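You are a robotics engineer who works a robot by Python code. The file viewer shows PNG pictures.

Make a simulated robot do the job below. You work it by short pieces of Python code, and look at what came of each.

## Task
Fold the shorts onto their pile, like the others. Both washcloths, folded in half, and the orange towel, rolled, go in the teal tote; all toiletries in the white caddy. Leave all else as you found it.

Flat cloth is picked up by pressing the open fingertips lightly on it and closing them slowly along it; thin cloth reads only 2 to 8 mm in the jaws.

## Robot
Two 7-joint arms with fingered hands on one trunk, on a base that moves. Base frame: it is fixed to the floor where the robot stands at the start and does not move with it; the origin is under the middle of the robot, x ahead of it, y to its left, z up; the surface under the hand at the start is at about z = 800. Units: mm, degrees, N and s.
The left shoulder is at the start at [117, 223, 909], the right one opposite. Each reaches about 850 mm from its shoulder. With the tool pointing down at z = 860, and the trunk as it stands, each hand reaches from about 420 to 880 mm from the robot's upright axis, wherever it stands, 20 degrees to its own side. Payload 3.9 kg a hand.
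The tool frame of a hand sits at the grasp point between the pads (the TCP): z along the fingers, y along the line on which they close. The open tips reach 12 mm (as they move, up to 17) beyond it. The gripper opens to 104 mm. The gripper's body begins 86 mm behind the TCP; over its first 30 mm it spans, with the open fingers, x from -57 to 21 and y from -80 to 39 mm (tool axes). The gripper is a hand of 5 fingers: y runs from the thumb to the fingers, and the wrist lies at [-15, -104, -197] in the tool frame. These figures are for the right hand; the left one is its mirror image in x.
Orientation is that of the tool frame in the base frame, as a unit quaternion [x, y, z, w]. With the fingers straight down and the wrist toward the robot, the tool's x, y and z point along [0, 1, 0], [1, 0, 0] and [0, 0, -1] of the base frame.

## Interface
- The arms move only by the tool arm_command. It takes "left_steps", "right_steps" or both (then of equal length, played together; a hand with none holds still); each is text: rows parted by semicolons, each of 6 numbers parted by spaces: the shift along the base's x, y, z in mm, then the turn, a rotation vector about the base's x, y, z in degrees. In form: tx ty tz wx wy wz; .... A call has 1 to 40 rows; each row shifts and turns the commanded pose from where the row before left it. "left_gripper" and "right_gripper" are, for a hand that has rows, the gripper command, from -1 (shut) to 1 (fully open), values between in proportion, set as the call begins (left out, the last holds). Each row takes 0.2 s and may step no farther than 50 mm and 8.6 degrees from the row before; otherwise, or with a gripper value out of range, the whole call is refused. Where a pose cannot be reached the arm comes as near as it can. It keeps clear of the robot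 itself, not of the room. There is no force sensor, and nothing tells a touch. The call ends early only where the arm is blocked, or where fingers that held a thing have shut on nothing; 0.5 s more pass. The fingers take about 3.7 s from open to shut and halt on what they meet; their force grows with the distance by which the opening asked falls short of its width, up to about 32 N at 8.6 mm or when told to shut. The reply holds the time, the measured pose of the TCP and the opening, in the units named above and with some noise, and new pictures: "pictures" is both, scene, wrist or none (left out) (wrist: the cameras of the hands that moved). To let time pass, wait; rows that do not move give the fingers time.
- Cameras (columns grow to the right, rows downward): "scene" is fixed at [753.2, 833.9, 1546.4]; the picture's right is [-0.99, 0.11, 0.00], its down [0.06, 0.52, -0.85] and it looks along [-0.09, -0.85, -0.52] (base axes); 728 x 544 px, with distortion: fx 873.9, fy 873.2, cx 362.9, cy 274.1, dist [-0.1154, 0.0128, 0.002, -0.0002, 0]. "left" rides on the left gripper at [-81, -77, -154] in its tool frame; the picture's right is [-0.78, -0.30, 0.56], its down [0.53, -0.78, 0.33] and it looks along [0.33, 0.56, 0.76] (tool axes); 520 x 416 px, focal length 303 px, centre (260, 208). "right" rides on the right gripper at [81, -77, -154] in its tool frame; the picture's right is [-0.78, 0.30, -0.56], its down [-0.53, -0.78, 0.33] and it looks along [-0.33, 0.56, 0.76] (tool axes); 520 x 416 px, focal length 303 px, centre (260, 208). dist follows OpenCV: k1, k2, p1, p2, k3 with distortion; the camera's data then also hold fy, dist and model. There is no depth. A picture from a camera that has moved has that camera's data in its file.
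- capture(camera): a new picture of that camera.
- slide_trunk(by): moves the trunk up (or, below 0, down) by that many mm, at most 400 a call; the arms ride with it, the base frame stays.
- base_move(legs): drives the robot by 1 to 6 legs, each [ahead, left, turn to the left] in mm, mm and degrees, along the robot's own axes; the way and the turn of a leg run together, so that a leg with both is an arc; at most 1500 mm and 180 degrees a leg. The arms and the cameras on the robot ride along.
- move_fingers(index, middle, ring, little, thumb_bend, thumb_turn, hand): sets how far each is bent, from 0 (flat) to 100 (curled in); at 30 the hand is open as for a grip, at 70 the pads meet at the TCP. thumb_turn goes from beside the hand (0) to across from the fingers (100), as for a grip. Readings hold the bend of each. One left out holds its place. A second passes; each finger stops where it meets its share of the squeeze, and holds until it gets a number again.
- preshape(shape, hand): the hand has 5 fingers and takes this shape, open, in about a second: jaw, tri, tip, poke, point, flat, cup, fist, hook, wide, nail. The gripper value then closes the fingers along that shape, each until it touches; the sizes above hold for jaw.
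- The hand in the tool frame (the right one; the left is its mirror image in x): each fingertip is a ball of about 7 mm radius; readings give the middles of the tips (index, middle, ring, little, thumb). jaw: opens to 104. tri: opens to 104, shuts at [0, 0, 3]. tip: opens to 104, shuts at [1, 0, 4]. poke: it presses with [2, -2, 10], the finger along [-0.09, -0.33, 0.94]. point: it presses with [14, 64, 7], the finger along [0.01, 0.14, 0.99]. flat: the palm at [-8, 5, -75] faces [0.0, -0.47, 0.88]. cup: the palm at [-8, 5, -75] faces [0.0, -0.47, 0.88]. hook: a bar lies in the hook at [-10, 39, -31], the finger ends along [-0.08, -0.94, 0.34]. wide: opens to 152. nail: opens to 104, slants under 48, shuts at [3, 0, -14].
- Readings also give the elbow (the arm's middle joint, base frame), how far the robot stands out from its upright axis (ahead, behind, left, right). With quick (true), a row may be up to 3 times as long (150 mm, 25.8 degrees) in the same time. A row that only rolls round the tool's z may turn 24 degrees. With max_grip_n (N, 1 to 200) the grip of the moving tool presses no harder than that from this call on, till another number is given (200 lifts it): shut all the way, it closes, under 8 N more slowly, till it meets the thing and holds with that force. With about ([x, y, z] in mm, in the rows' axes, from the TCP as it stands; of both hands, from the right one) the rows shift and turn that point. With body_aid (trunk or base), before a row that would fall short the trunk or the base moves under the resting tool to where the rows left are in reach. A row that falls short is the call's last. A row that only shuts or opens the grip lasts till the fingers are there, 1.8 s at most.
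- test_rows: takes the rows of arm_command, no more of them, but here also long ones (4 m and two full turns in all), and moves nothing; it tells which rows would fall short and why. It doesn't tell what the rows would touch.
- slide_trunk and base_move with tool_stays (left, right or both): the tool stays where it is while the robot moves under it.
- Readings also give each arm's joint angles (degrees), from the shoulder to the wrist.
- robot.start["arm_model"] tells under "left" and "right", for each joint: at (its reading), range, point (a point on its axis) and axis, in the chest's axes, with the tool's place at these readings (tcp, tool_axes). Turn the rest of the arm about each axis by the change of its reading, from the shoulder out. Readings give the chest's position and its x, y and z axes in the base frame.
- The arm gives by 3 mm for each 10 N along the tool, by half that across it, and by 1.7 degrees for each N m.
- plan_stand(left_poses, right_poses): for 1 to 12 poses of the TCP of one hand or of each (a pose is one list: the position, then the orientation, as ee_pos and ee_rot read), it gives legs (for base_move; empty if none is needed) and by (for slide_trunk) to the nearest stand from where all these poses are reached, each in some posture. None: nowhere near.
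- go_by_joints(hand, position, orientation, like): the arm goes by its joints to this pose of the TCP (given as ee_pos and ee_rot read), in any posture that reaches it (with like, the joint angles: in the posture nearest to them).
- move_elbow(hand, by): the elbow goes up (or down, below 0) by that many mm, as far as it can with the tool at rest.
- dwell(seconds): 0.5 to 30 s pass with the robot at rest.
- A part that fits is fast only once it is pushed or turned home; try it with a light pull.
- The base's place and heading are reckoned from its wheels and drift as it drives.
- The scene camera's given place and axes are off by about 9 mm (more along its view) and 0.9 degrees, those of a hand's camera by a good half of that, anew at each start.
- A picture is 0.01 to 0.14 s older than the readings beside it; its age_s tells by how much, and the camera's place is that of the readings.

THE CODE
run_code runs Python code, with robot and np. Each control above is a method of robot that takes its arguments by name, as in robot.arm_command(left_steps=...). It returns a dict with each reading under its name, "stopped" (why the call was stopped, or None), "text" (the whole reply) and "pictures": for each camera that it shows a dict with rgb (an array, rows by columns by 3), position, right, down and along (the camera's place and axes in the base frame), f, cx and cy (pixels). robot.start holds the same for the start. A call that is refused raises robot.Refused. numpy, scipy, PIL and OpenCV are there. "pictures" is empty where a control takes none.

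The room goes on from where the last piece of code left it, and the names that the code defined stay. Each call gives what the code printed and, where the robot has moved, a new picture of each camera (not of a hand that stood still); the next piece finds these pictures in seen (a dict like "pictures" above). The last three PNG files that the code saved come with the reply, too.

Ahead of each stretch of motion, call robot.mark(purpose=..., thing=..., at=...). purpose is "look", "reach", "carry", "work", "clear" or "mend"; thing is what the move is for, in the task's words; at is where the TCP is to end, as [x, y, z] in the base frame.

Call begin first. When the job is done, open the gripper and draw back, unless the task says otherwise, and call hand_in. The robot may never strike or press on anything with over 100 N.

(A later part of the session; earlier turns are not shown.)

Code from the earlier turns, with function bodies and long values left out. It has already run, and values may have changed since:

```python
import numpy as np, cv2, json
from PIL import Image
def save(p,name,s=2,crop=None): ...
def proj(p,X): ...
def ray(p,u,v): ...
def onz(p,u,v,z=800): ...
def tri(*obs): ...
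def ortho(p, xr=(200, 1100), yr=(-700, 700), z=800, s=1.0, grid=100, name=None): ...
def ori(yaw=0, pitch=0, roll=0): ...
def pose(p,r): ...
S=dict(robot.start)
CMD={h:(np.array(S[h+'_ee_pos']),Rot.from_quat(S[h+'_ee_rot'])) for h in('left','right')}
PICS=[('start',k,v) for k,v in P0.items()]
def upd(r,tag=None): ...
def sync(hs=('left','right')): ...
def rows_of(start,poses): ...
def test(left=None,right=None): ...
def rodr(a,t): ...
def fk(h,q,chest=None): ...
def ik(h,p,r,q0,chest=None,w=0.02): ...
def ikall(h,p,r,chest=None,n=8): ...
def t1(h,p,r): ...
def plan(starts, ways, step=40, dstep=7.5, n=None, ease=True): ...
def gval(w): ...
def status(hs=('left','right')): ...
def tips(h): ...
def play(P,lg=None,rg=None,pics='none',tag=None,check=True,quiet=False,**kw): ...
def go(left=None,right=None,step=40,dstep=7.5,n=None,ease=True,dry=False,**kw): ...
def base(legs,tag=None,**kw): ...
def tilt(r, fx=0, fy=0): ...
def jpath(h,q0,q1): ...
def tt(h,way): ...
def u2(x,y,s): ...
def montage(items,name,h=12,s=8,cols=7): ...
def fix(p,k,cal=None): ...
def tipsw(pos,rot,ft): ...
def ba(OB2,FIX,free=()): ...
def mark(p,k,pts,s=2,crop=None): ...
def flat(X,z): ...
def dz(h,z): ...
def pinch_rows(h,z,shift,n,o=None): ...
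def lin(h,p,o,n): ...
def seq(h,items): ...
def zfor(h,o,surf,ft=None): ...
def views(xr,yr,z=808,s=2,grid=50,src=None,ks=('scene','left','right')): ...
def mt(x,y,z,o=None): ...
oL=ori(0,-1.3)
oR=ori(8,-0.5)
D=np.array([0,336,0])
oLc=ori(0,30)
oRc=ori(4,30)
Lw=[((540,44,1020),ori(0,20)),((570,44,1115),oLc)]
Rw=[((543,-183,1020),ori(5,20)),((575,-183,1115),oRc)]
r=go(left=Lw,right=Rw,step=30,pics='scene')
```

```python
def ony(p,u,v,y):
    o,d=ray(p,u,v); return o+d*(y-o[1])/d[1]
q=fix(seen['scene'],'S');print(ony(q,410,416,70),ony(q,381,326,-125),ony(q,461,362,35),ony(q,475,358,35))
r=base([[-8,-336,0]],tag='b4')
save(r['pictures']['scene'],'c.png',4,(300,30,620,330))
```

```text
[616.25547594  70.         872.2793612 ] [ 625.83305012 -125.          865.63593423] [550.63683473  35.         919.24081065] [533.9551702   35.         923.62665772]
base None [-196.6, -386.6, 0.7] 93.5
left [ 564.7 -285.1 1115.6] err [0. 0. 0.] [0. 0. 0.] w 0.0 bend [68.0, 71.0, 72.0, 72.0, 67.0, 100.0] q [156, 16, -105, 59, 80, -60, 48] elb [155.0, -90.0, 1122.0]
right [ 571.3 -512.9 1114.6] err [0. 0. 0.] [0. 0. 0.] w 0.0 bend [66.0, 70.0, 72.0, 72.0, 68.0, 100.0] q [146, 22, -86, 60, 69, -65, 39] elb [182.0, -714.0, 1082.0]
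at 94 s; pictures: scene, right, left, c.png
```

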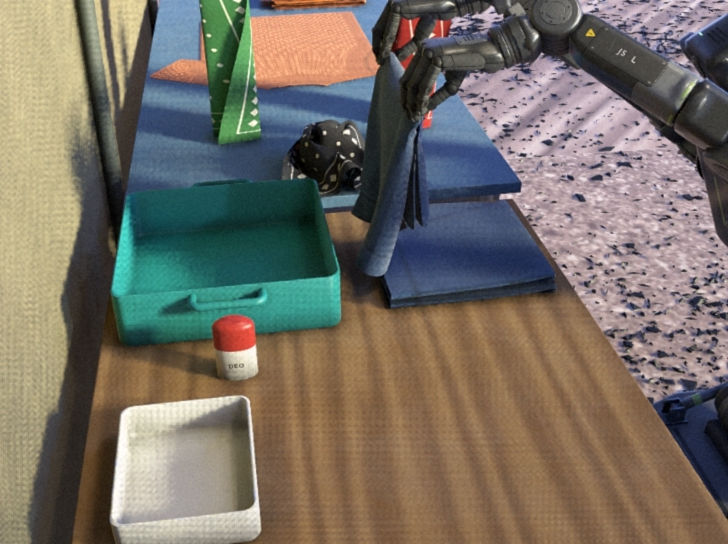

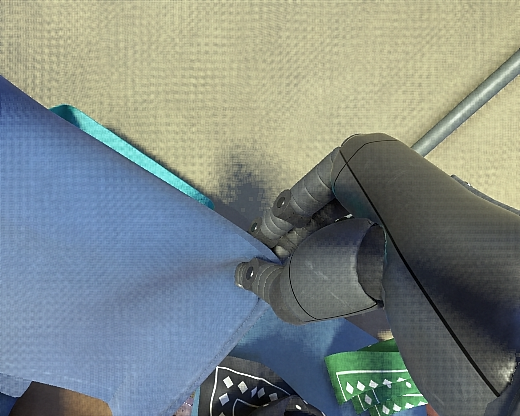

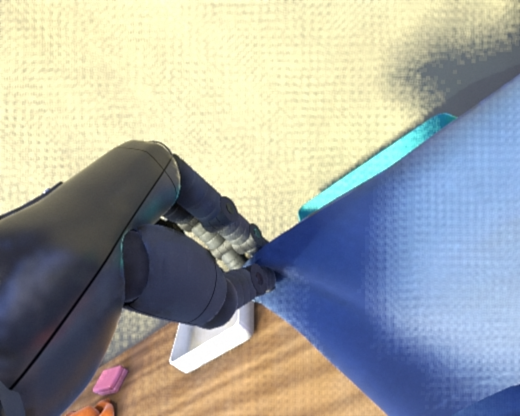

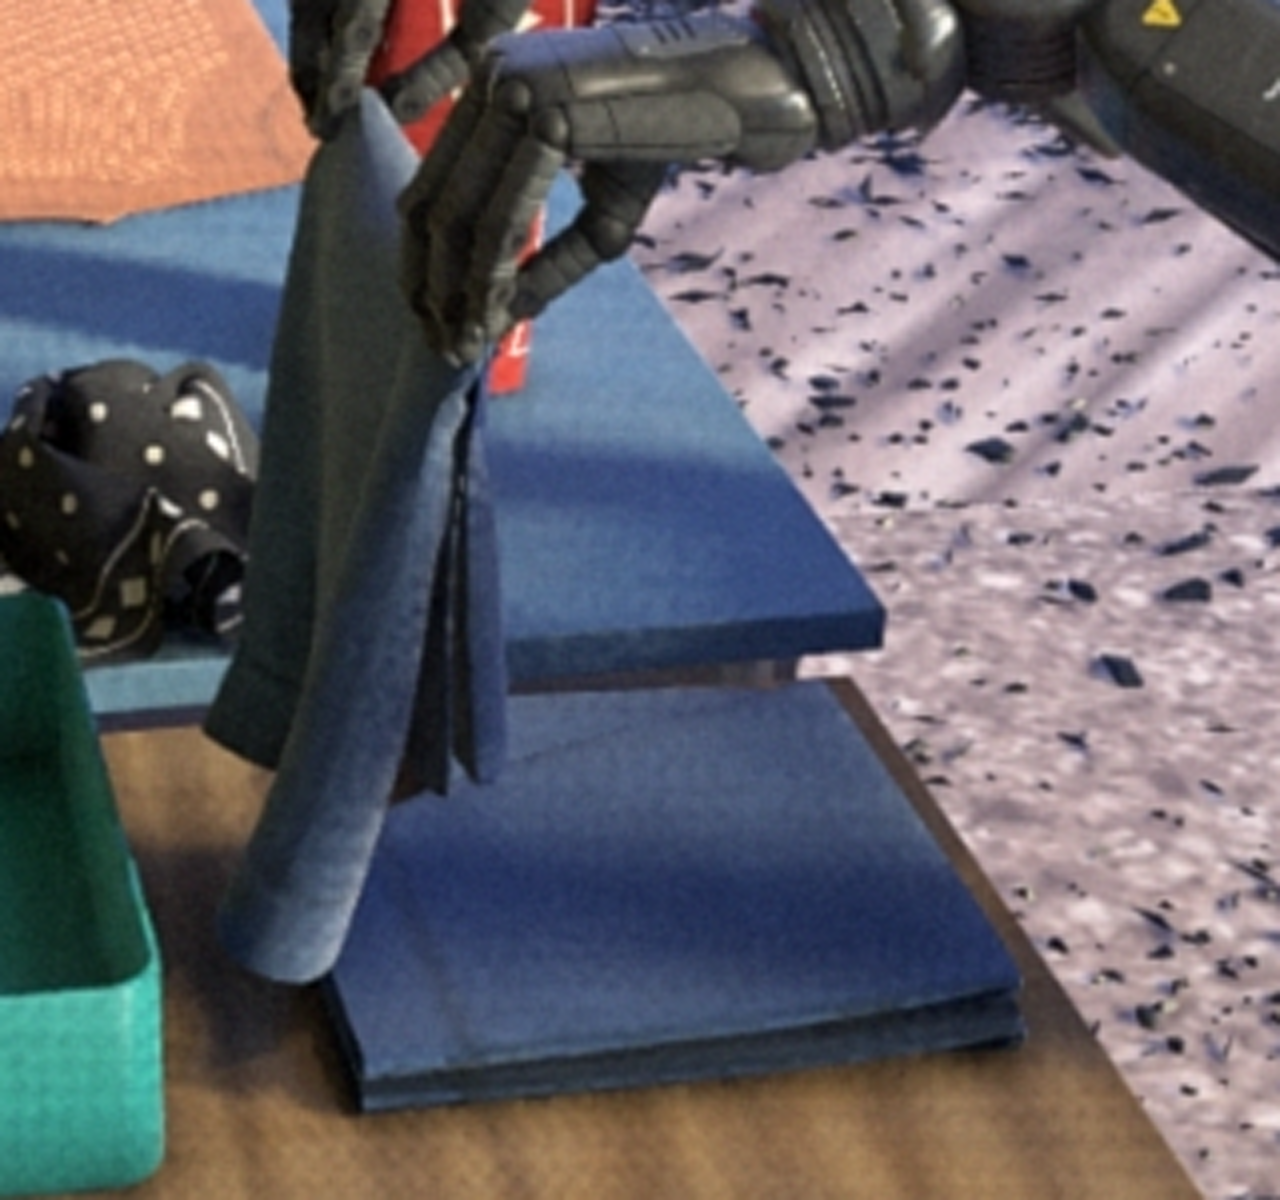

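```python
sc_prev=[p for t,k,p in PICS if k=='scene'][-2]
prevL=np.array([569.3,44.2,1115.3]);
tl=tips('left');tr=tips('right')
a=mark(seen['scene'],'S',list(tl)+list(tr),s=6,crop=(355,10,475,140))
dl=np.array([569.3,44.2,1115.3])-np.array(S['left_ee_pos']);dr=np.array([575,-184,1115])-np.array(S['right_ee_pos'])
b=mark(sc_prev,'S',list(tl+dl)+list(tr+dr),s=6,crop=(390,100,510,250))
Image.fromarray(a).save('a.png');Image.fromarray(b).save('b.png')
print(ony(fix(seen['scene'],'S'),373,275,-258),ony(fix(seen['scene'],'S'),351,213,-455))
```

```text
[ 620.95911532 -258.          864.96077156] [ 634.69742782 -455.          867.09166841]
at 94 s; pictures: a.png, b.png
```

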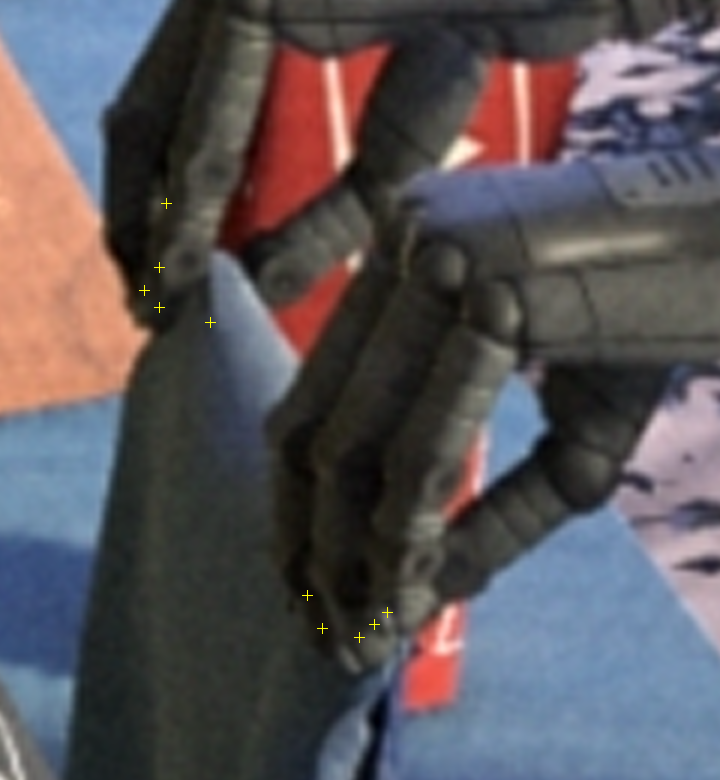

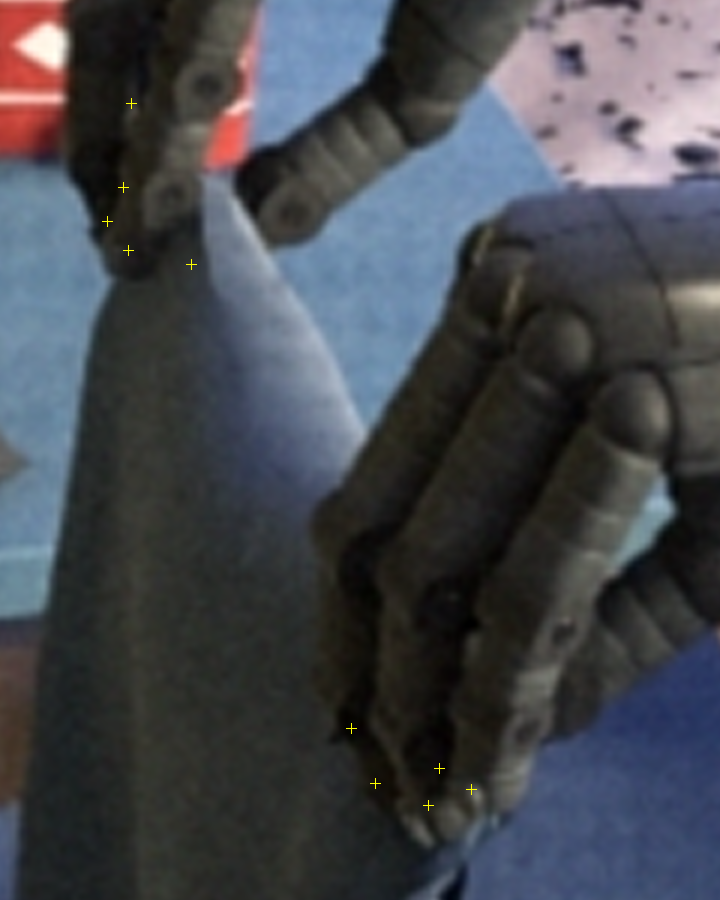

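```python
robot.mark(purpose='carry',thing='shorts',at=[348,-292,848])
dR=np.array([7,-229,0])
pts=[np.array(p,float) for p in [(558,-287,1072),(540,-288,1010),(440,-290,922)]]
r=go(left=[(p,oLc) for p in pts],right=[(p+dR,oRc) for p in pts],step=24,pics='both')
save(r['pictures']['scene'],'c.png',4,(320,80,640,340))
```

```text
t 98.4 rows 12
left [ 439.5 -289.   921.9] err [-0.5  1.  -0.1] [-0.3 -0.1  0.1] w 0.0 bend [68.0, 71.0, 72.0, 72.0, 67.0, 100.0] q [151, 35, -109, 116, 52, -70, 92] elb [139.0, 8.0, 1078.0]
right [ 446.3 -518.3  922.2] err [-0.7  0.7  0.2] [-0.   0.1  0.2] w 0.0 bend [66.0, 70.0, 72.0, 72.0, 68.0, 100.0] q [137, 46, -93, 117, 48, -73, 76] elb [149.0, -829.0, 1007.0]
at 99 s; pictures: scene, right, left, c.png
```

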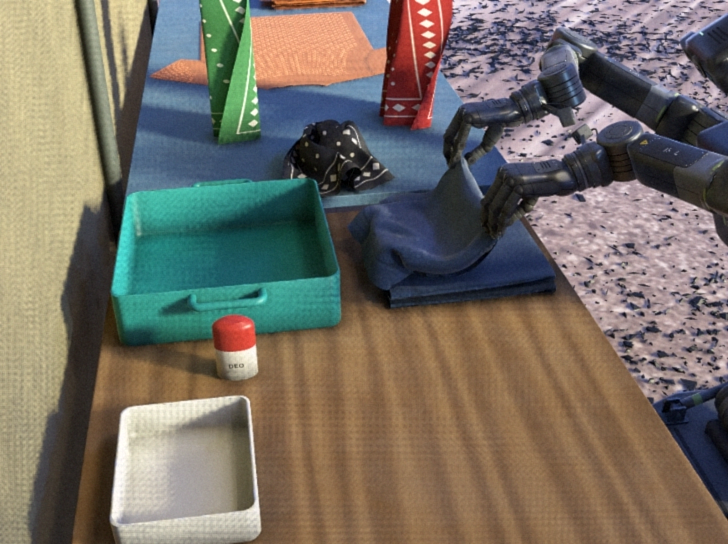

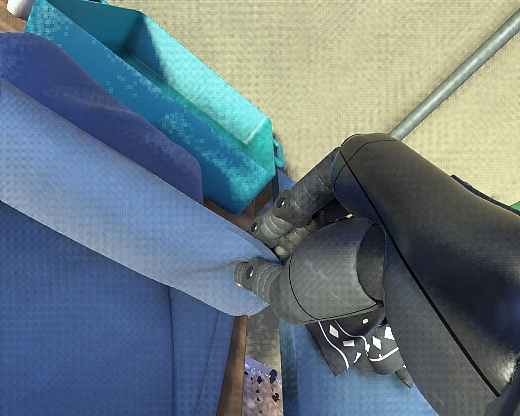

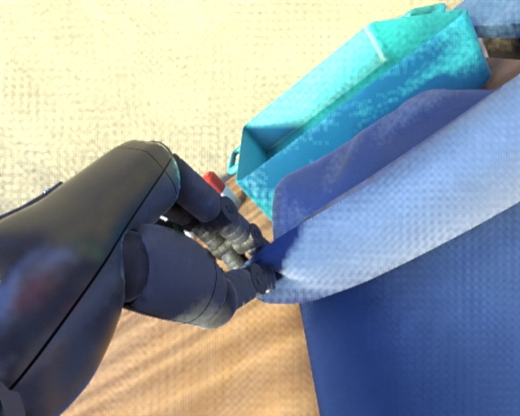

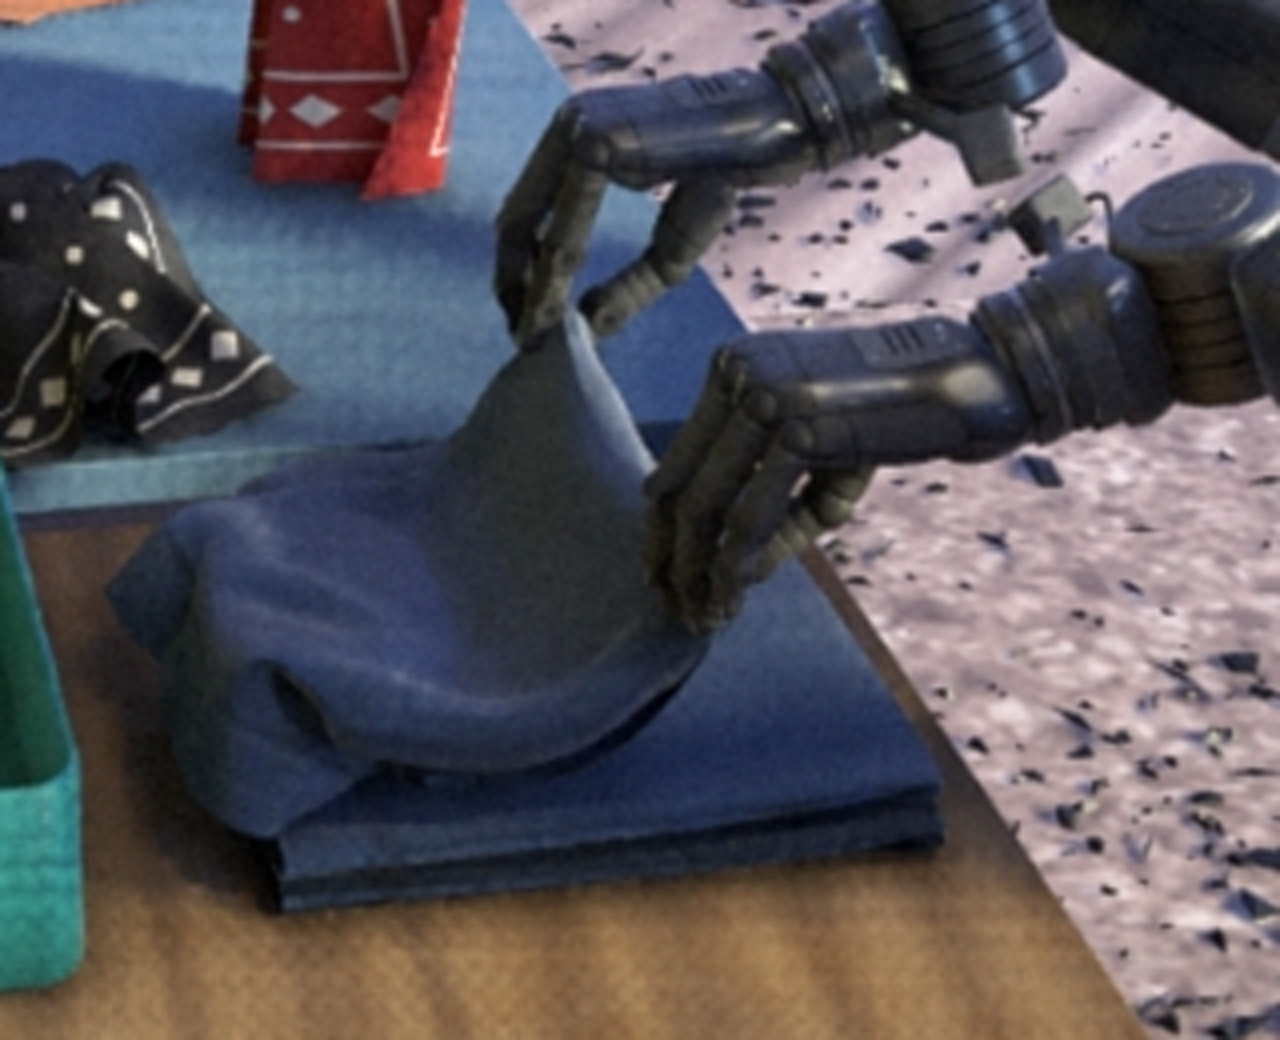

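```python
pts=[np.array(p,float) for p in [(385,-286,872),(345,-284,850)]]
r=go(left=[(p,oLc) for p in pts],right=[(p+dR,oRc) for p in pts],step=22,pics='both')
save(r['pictures']['scene'],'c.png',4,(340,100,660,340))
ortho(fix(r['pictures']['scene'],'S'),(250,700),(-650,-200),z=832,s=2,grid=50,name='a.png');
```

```text
t 101.0 rows 7
left [ 345.7 -283.1  853.7] err [0.7 0.9 3.7] [-0.5 -0.8  0.1] w 0.0 bend [68.0, 71.0, 72.0, 72.0, 67.0, 100.0] q [149, 38, -112, 138, 43, -84, 108] elb [139.0, 22.0, 1062.0]
right [ 352.  -512.   852.6] err [0.  1.  2.6] [ 0.2 -0.5  0.2] w 0.0 bend [66.0, 70.0, 72.0, 72.0, 68.0, 100.0] q [133, 49, -96, 140, 38, -85, 92] elb [143.0, -843.0, 986.0]
at 102 s; pictures: scene, right, left, c.png, a.png
```

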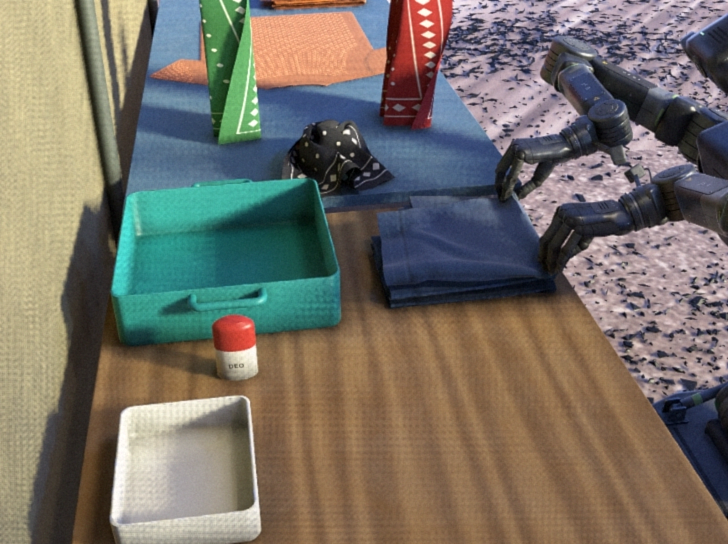

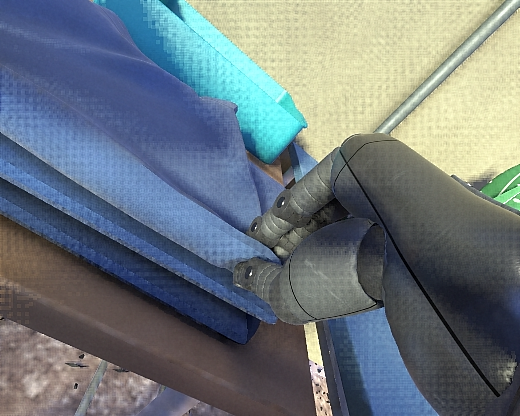

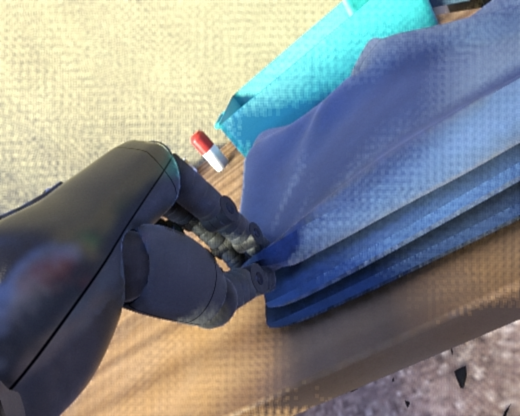

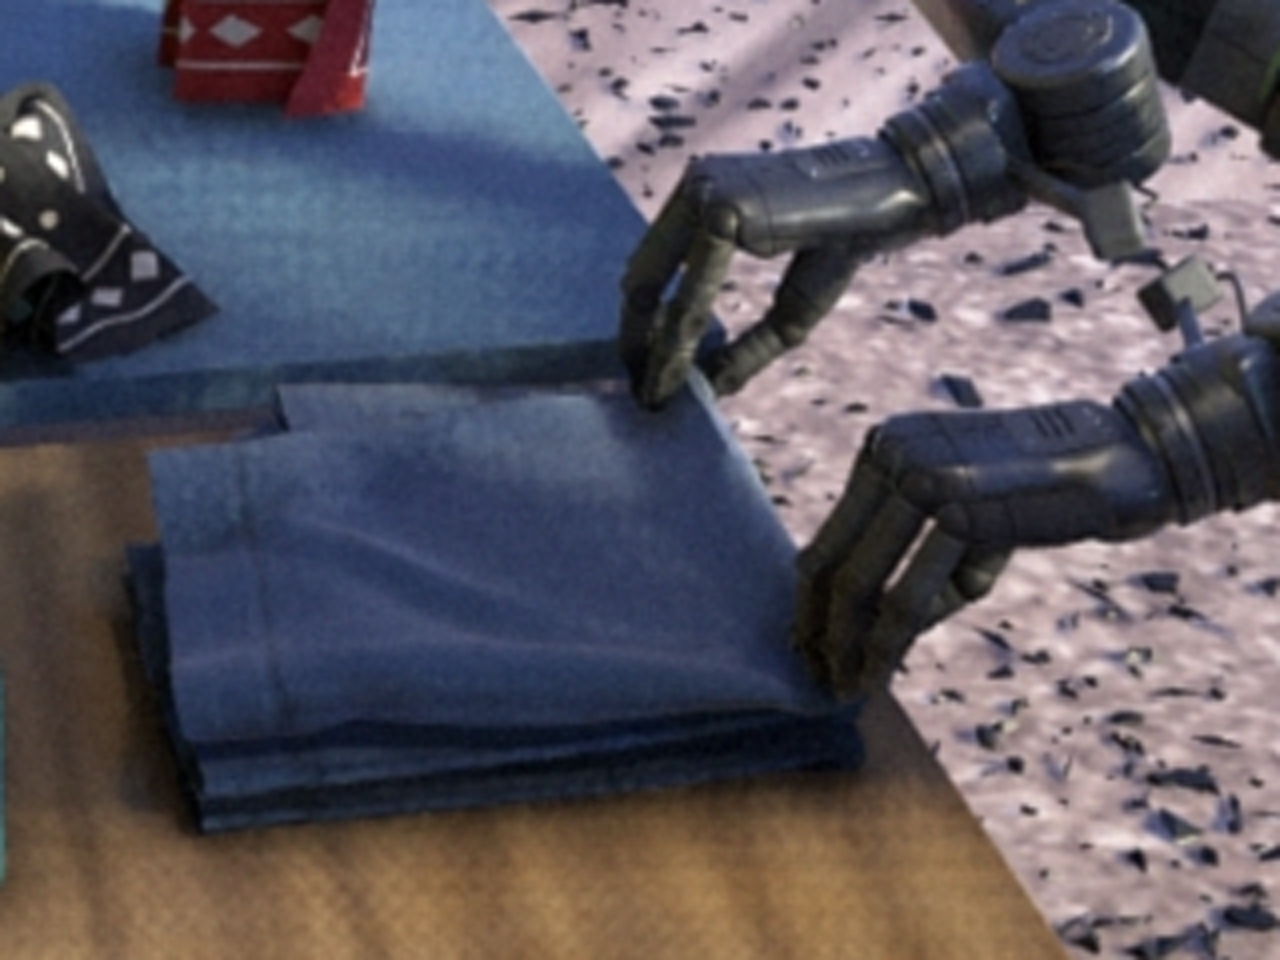

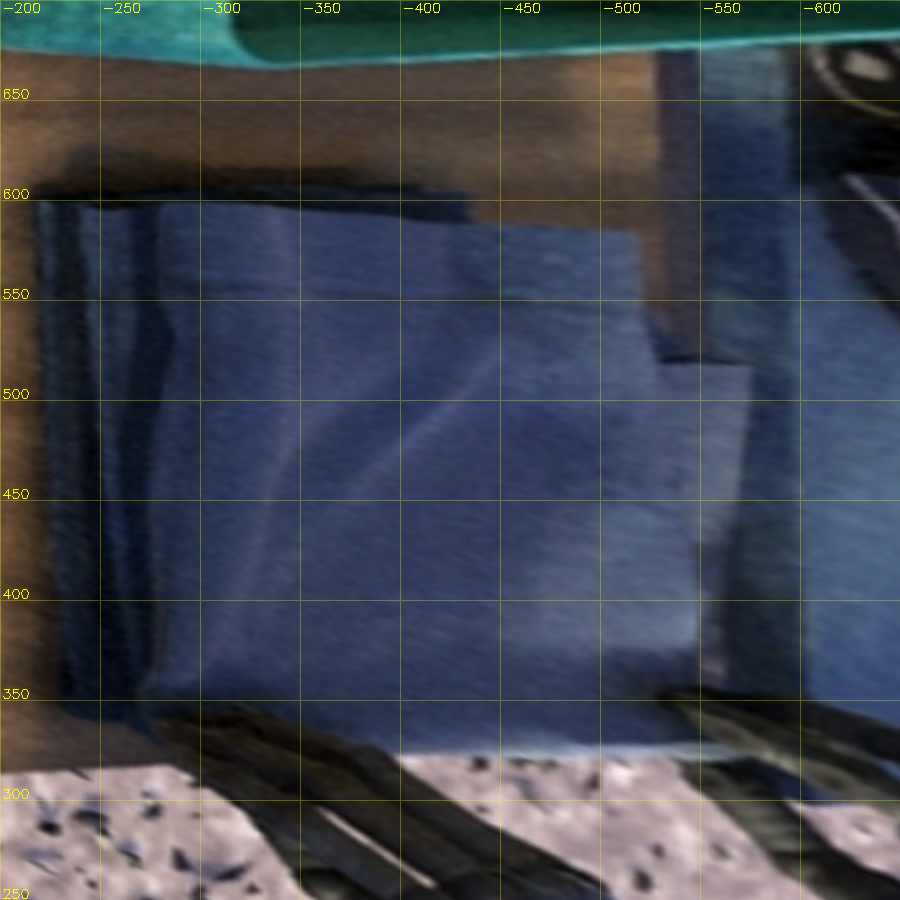

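```python
robot.mark(purpose='clear',thing='shorts',at=[310,-284,930])
P={}
for h,o in(('left',oLc),('right',oRc)):
    p=CMD[h][0];P[h]=seq(h,[(p+[-2,0,7],o,1),(p+[-4,0,14],o,4),(p+[-22,0,36],o,2),(p+[-25,0,85],o,2)])
r=play(P,lg=28,rg=28,pics='both')
save(r['pictures']['scene'],'c.png',4,(340,100,660,340))
```

```text
t 105.7 rows 9
left [ 319.4 -283.1  935.1] err [-0.6  0.9  0.1] [-0.2  0.   0.1] w 27.2 bend [59.0, 59.0, 59.0, 59.0, 60.0, 100.0] q [152, 41, -94, 136, 60, -89, 96] elb [119.0, 35.0, 1073.0]
right [ 326.6 -512.2  935.7] err [-0.4  0.8  0.7] [-0.   0.1  0.2] w 29.2 bend [59.0, 59.0, 59.0, 59.0, 59.0, 100.0] q [144, 49, -86, 137, 58, -88, 86] elb [124.0, -842.0, 1028.0]
at 106 s; pictures: scene, right, left, c.png
```

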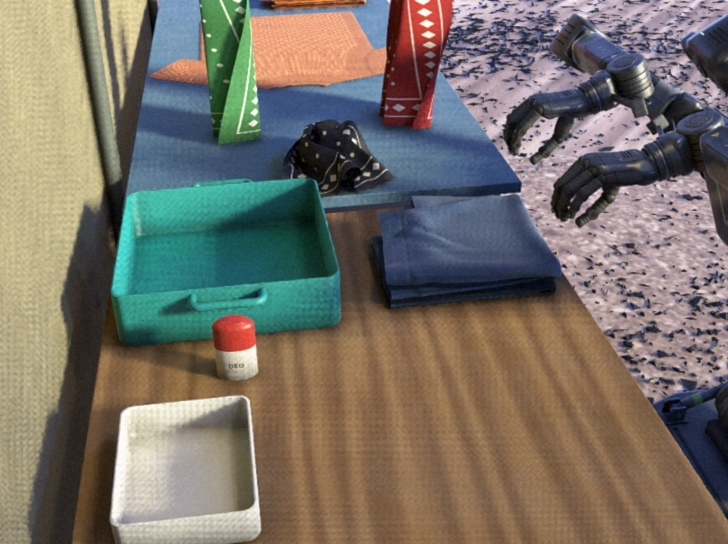

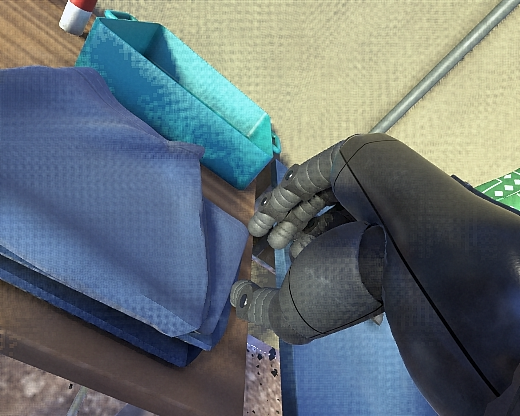

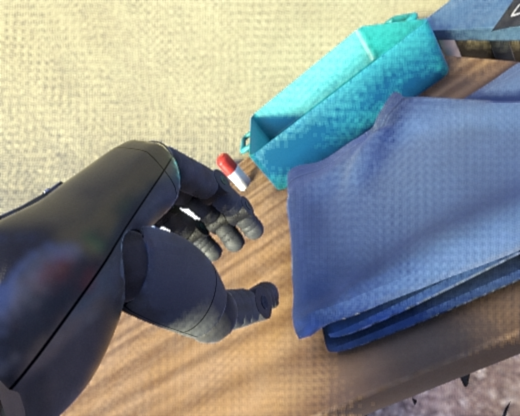

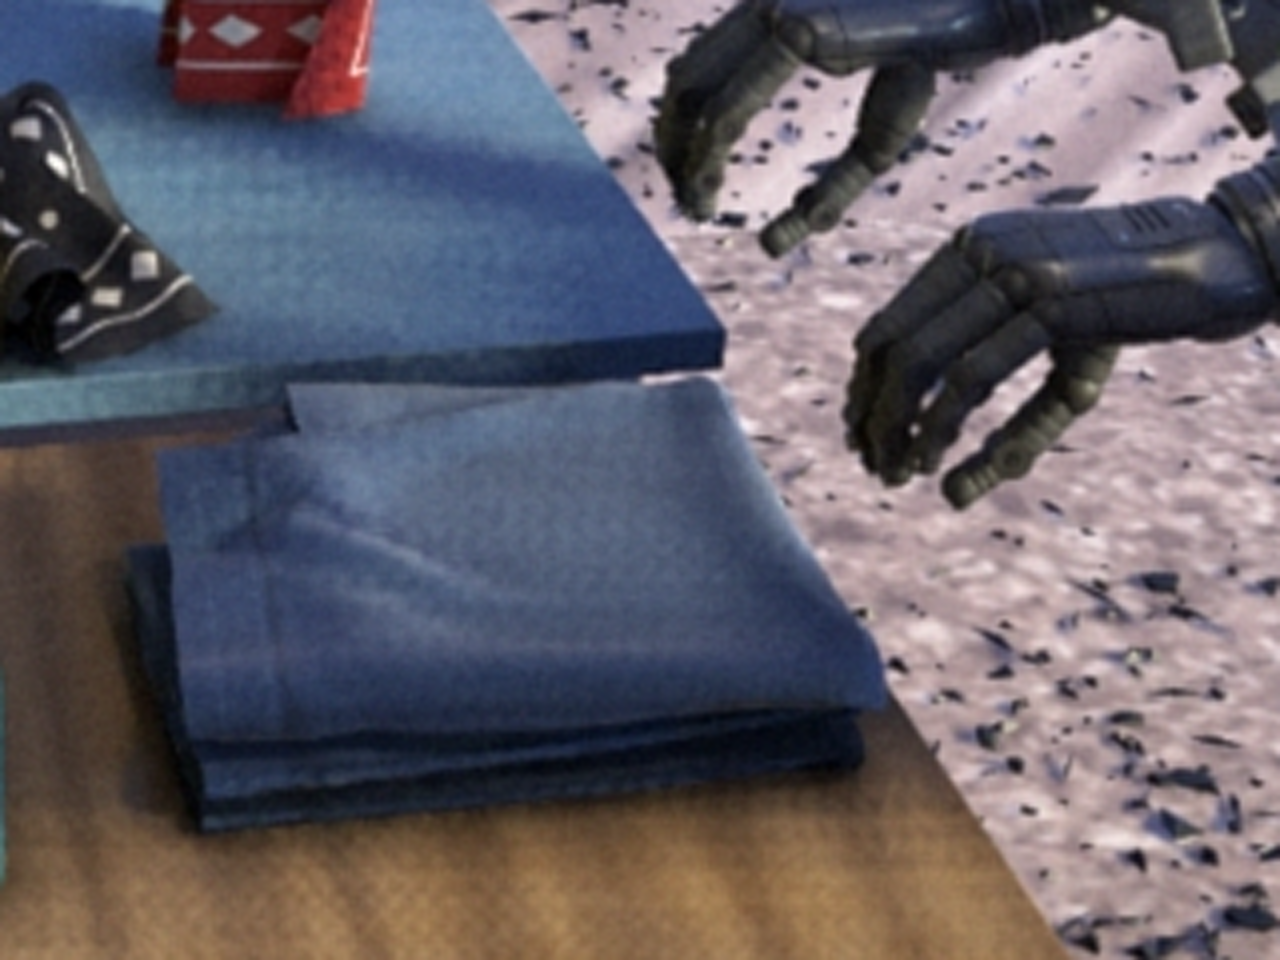

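```python
Q={k:fix(seen[k],k) for k in seen};PILE=dict(seen)
save(seen['left'],'a.png',4,(260,60,520,370));save(seen['right'],'b.png',4,(0,40,280,380))
print(tri((Q['left'],398,93),(Q['right'],204,147),(Q['scene'],379.5,213)))
print(tri((Q['left'],299,337),(Q['scene'],561,276)))
print(tri((Q['right'],173,335),(Q['scene'],517,195)))
print(tri((Q['right'],247,226),(Q['scene'],412,196)))
print(tri((Q['left'],289,170),(Q['scene'],386,280)))
```

```text
(array([ 586.5, -451.5,  866.1]), [3.2, 3.2, 0.5])
(array([ 329.6, -255.4,  842.9]), [0.3, 0.3])
(array([ 327. , -511.2,  848.1]), [7.2, 7.2])
(array([ 515.5, -551.7,  844.2]), [0.9, 0.9])
(array([ 602.4, -273.9,  851.9]), [6.9, 6.9])
at 106 s; pictures: a.png, b.png
```

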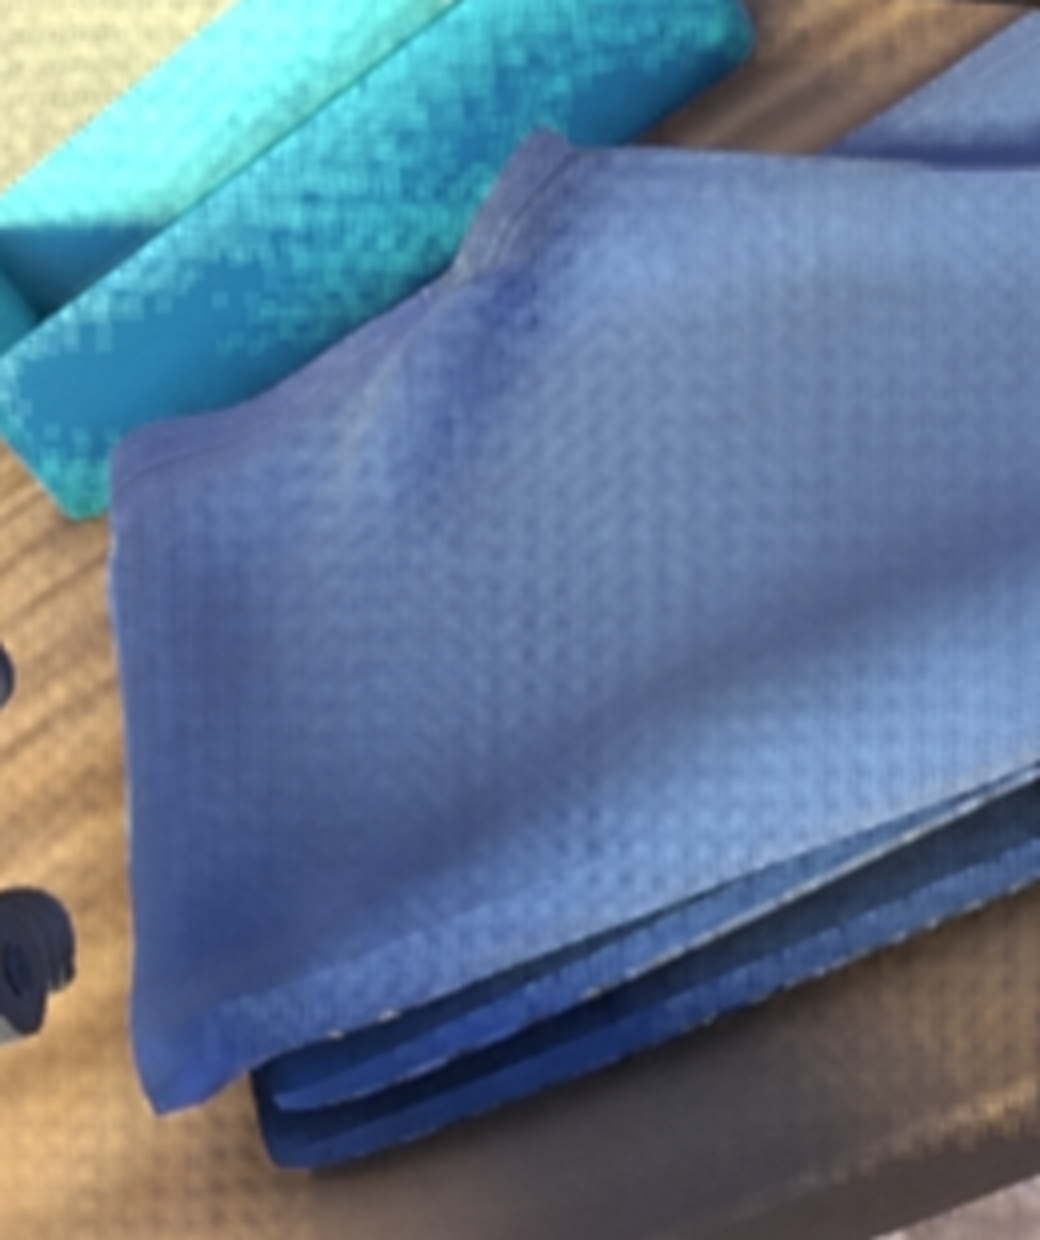

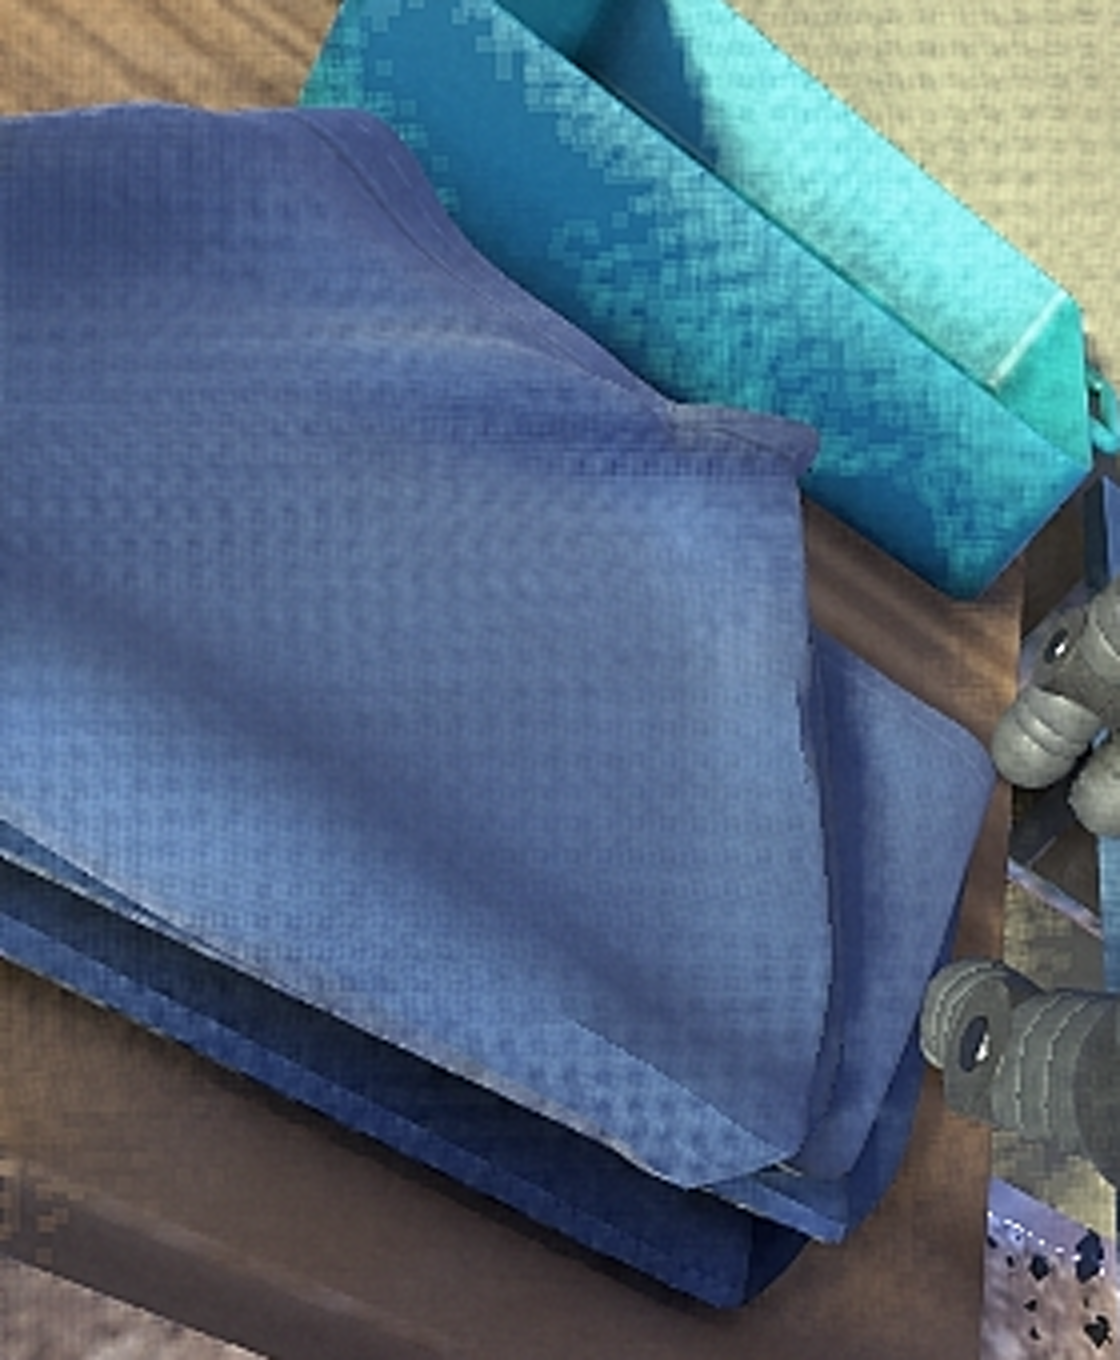

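```python
robot.mark(purpose='reach',thing='washcloth',at=[413,640,830])
r=base([[0,770,0]],tag='b5')
src={k:robot.capture(camera=k)['pictures'][k] for k in('left','right')};B5=src
save(src['left'],'a.png',2);save(src['right'],'b.png',2)
ortho(fix(src['right'],'R'),(200,1100),(100,1400),z=802,name='c.png');
```

```text
base None [-205.0, 383.3, 1.2] 110.0
left [308.4 494.8 935.2] err [0. 0. 0.] [0. 0. 0.] w 27.2 bend [59.0, 59.0, 59.0, 59.0, 60.0, 100.0] q [152, 41, -94, 136, 60, -89, 96] elb [106.1, 812.0, 1073.0]
right [317.1 265.8 935.4] err [0. 0. 0.] [0. 0. 0.] w 29.2 bend [59.0, 59.0, 59.0, 59.0, 59.0, 100.0] q [144, 49, -86, 137, 58, -88, 86] elb [117.0, -65.0, 1028.0]
at 110 s; pictures: scene, right, left, a.png, b.png, c.png
```

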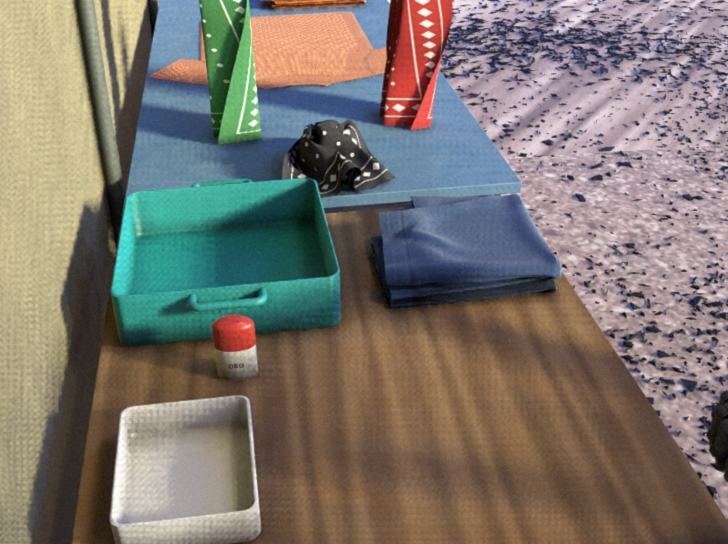

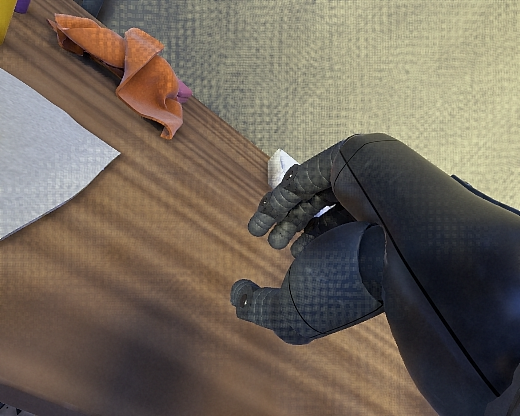

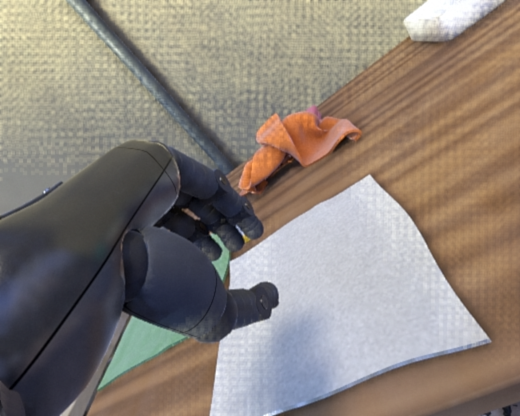

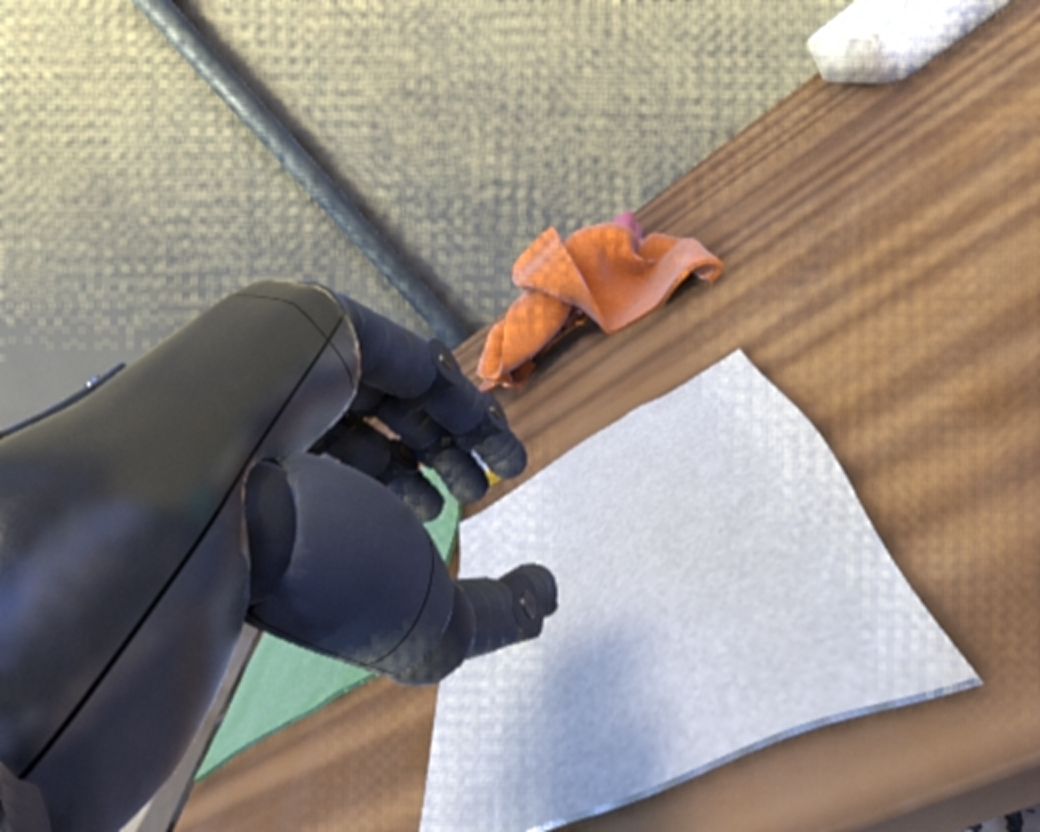

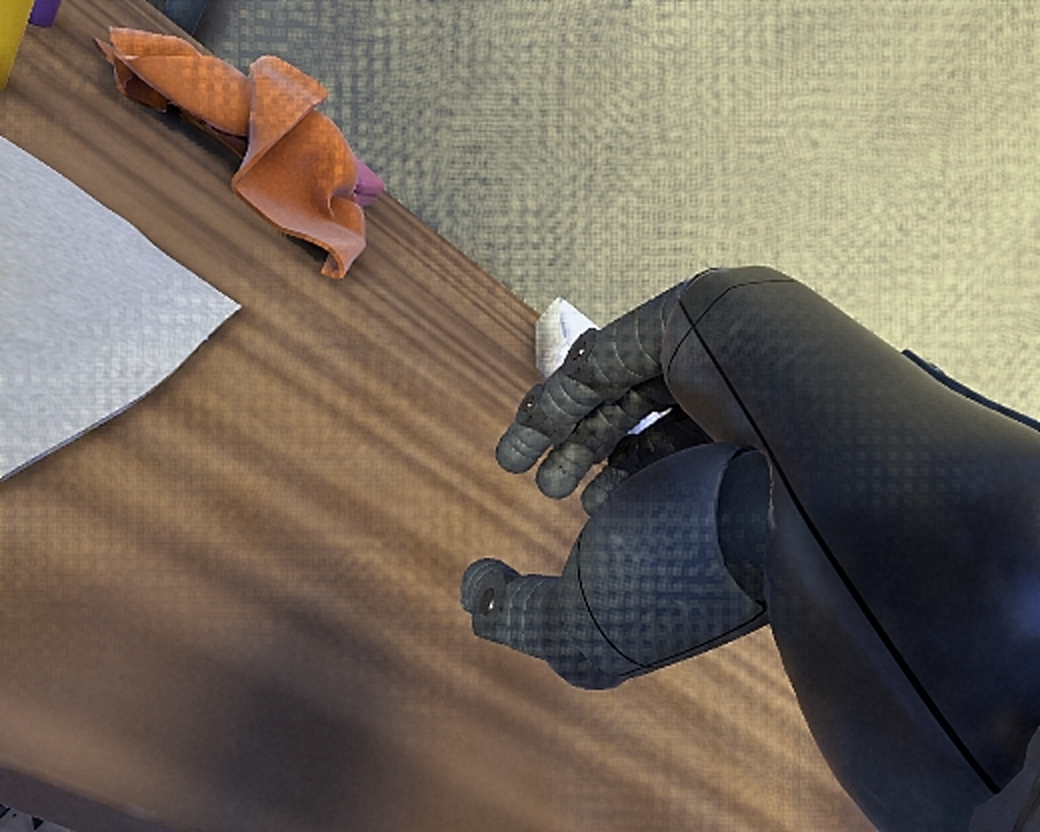

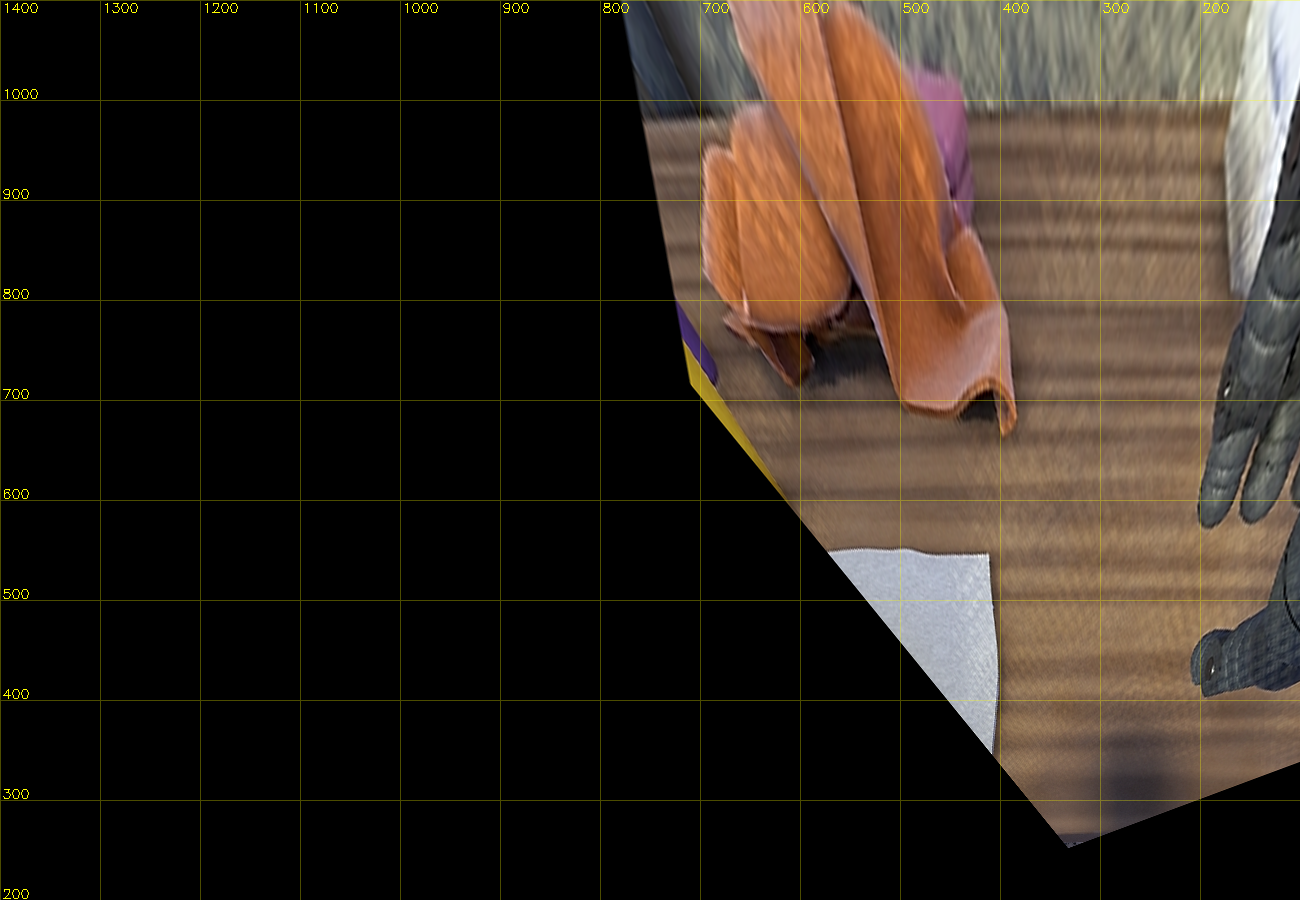

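```python
r=base([[0,150,-1]],tag='b6')
src={k:robot.capture(camera=k)['pictures'][k] for k in('left','right')};B6=src
ortho(fix(B5['left'],'L'),(200,800),(300,1100),z=802,s=1.5,grid=50,name='a.png');save(src['right'],'b.png',2.5)
ortho(fix(src['left'],'L'),(200,800),(300,1100),z=802,s=1.5,grid=50,name='c.png');
```

```text
base None [-206.3, 533.0, -0.3] 111.8
left [309.2 630.8 935.1] err [0. 0. 0.] [0. 0. 0.] w 27.2 bend [59.0, 59.0, 59.0, 59.0, 60.0, 100.0] q [152, 41, -94, 136, 60, -89, 96] elb [113.0, 951.0, 1073.0]
right [312.8 401.8 935.5] err [0. 0. 0.] [0. 0. 0.] w 29.2 bend [59.0, 59.0, 59.0, 59.0, 59.0, 100.0] q [144, 49, -86, 137, 58, -88, 86] elb [105.0, 74.0, 1028.0]
at 112 s; pictures: scene, right, left, a.png, b.png, c.png
```

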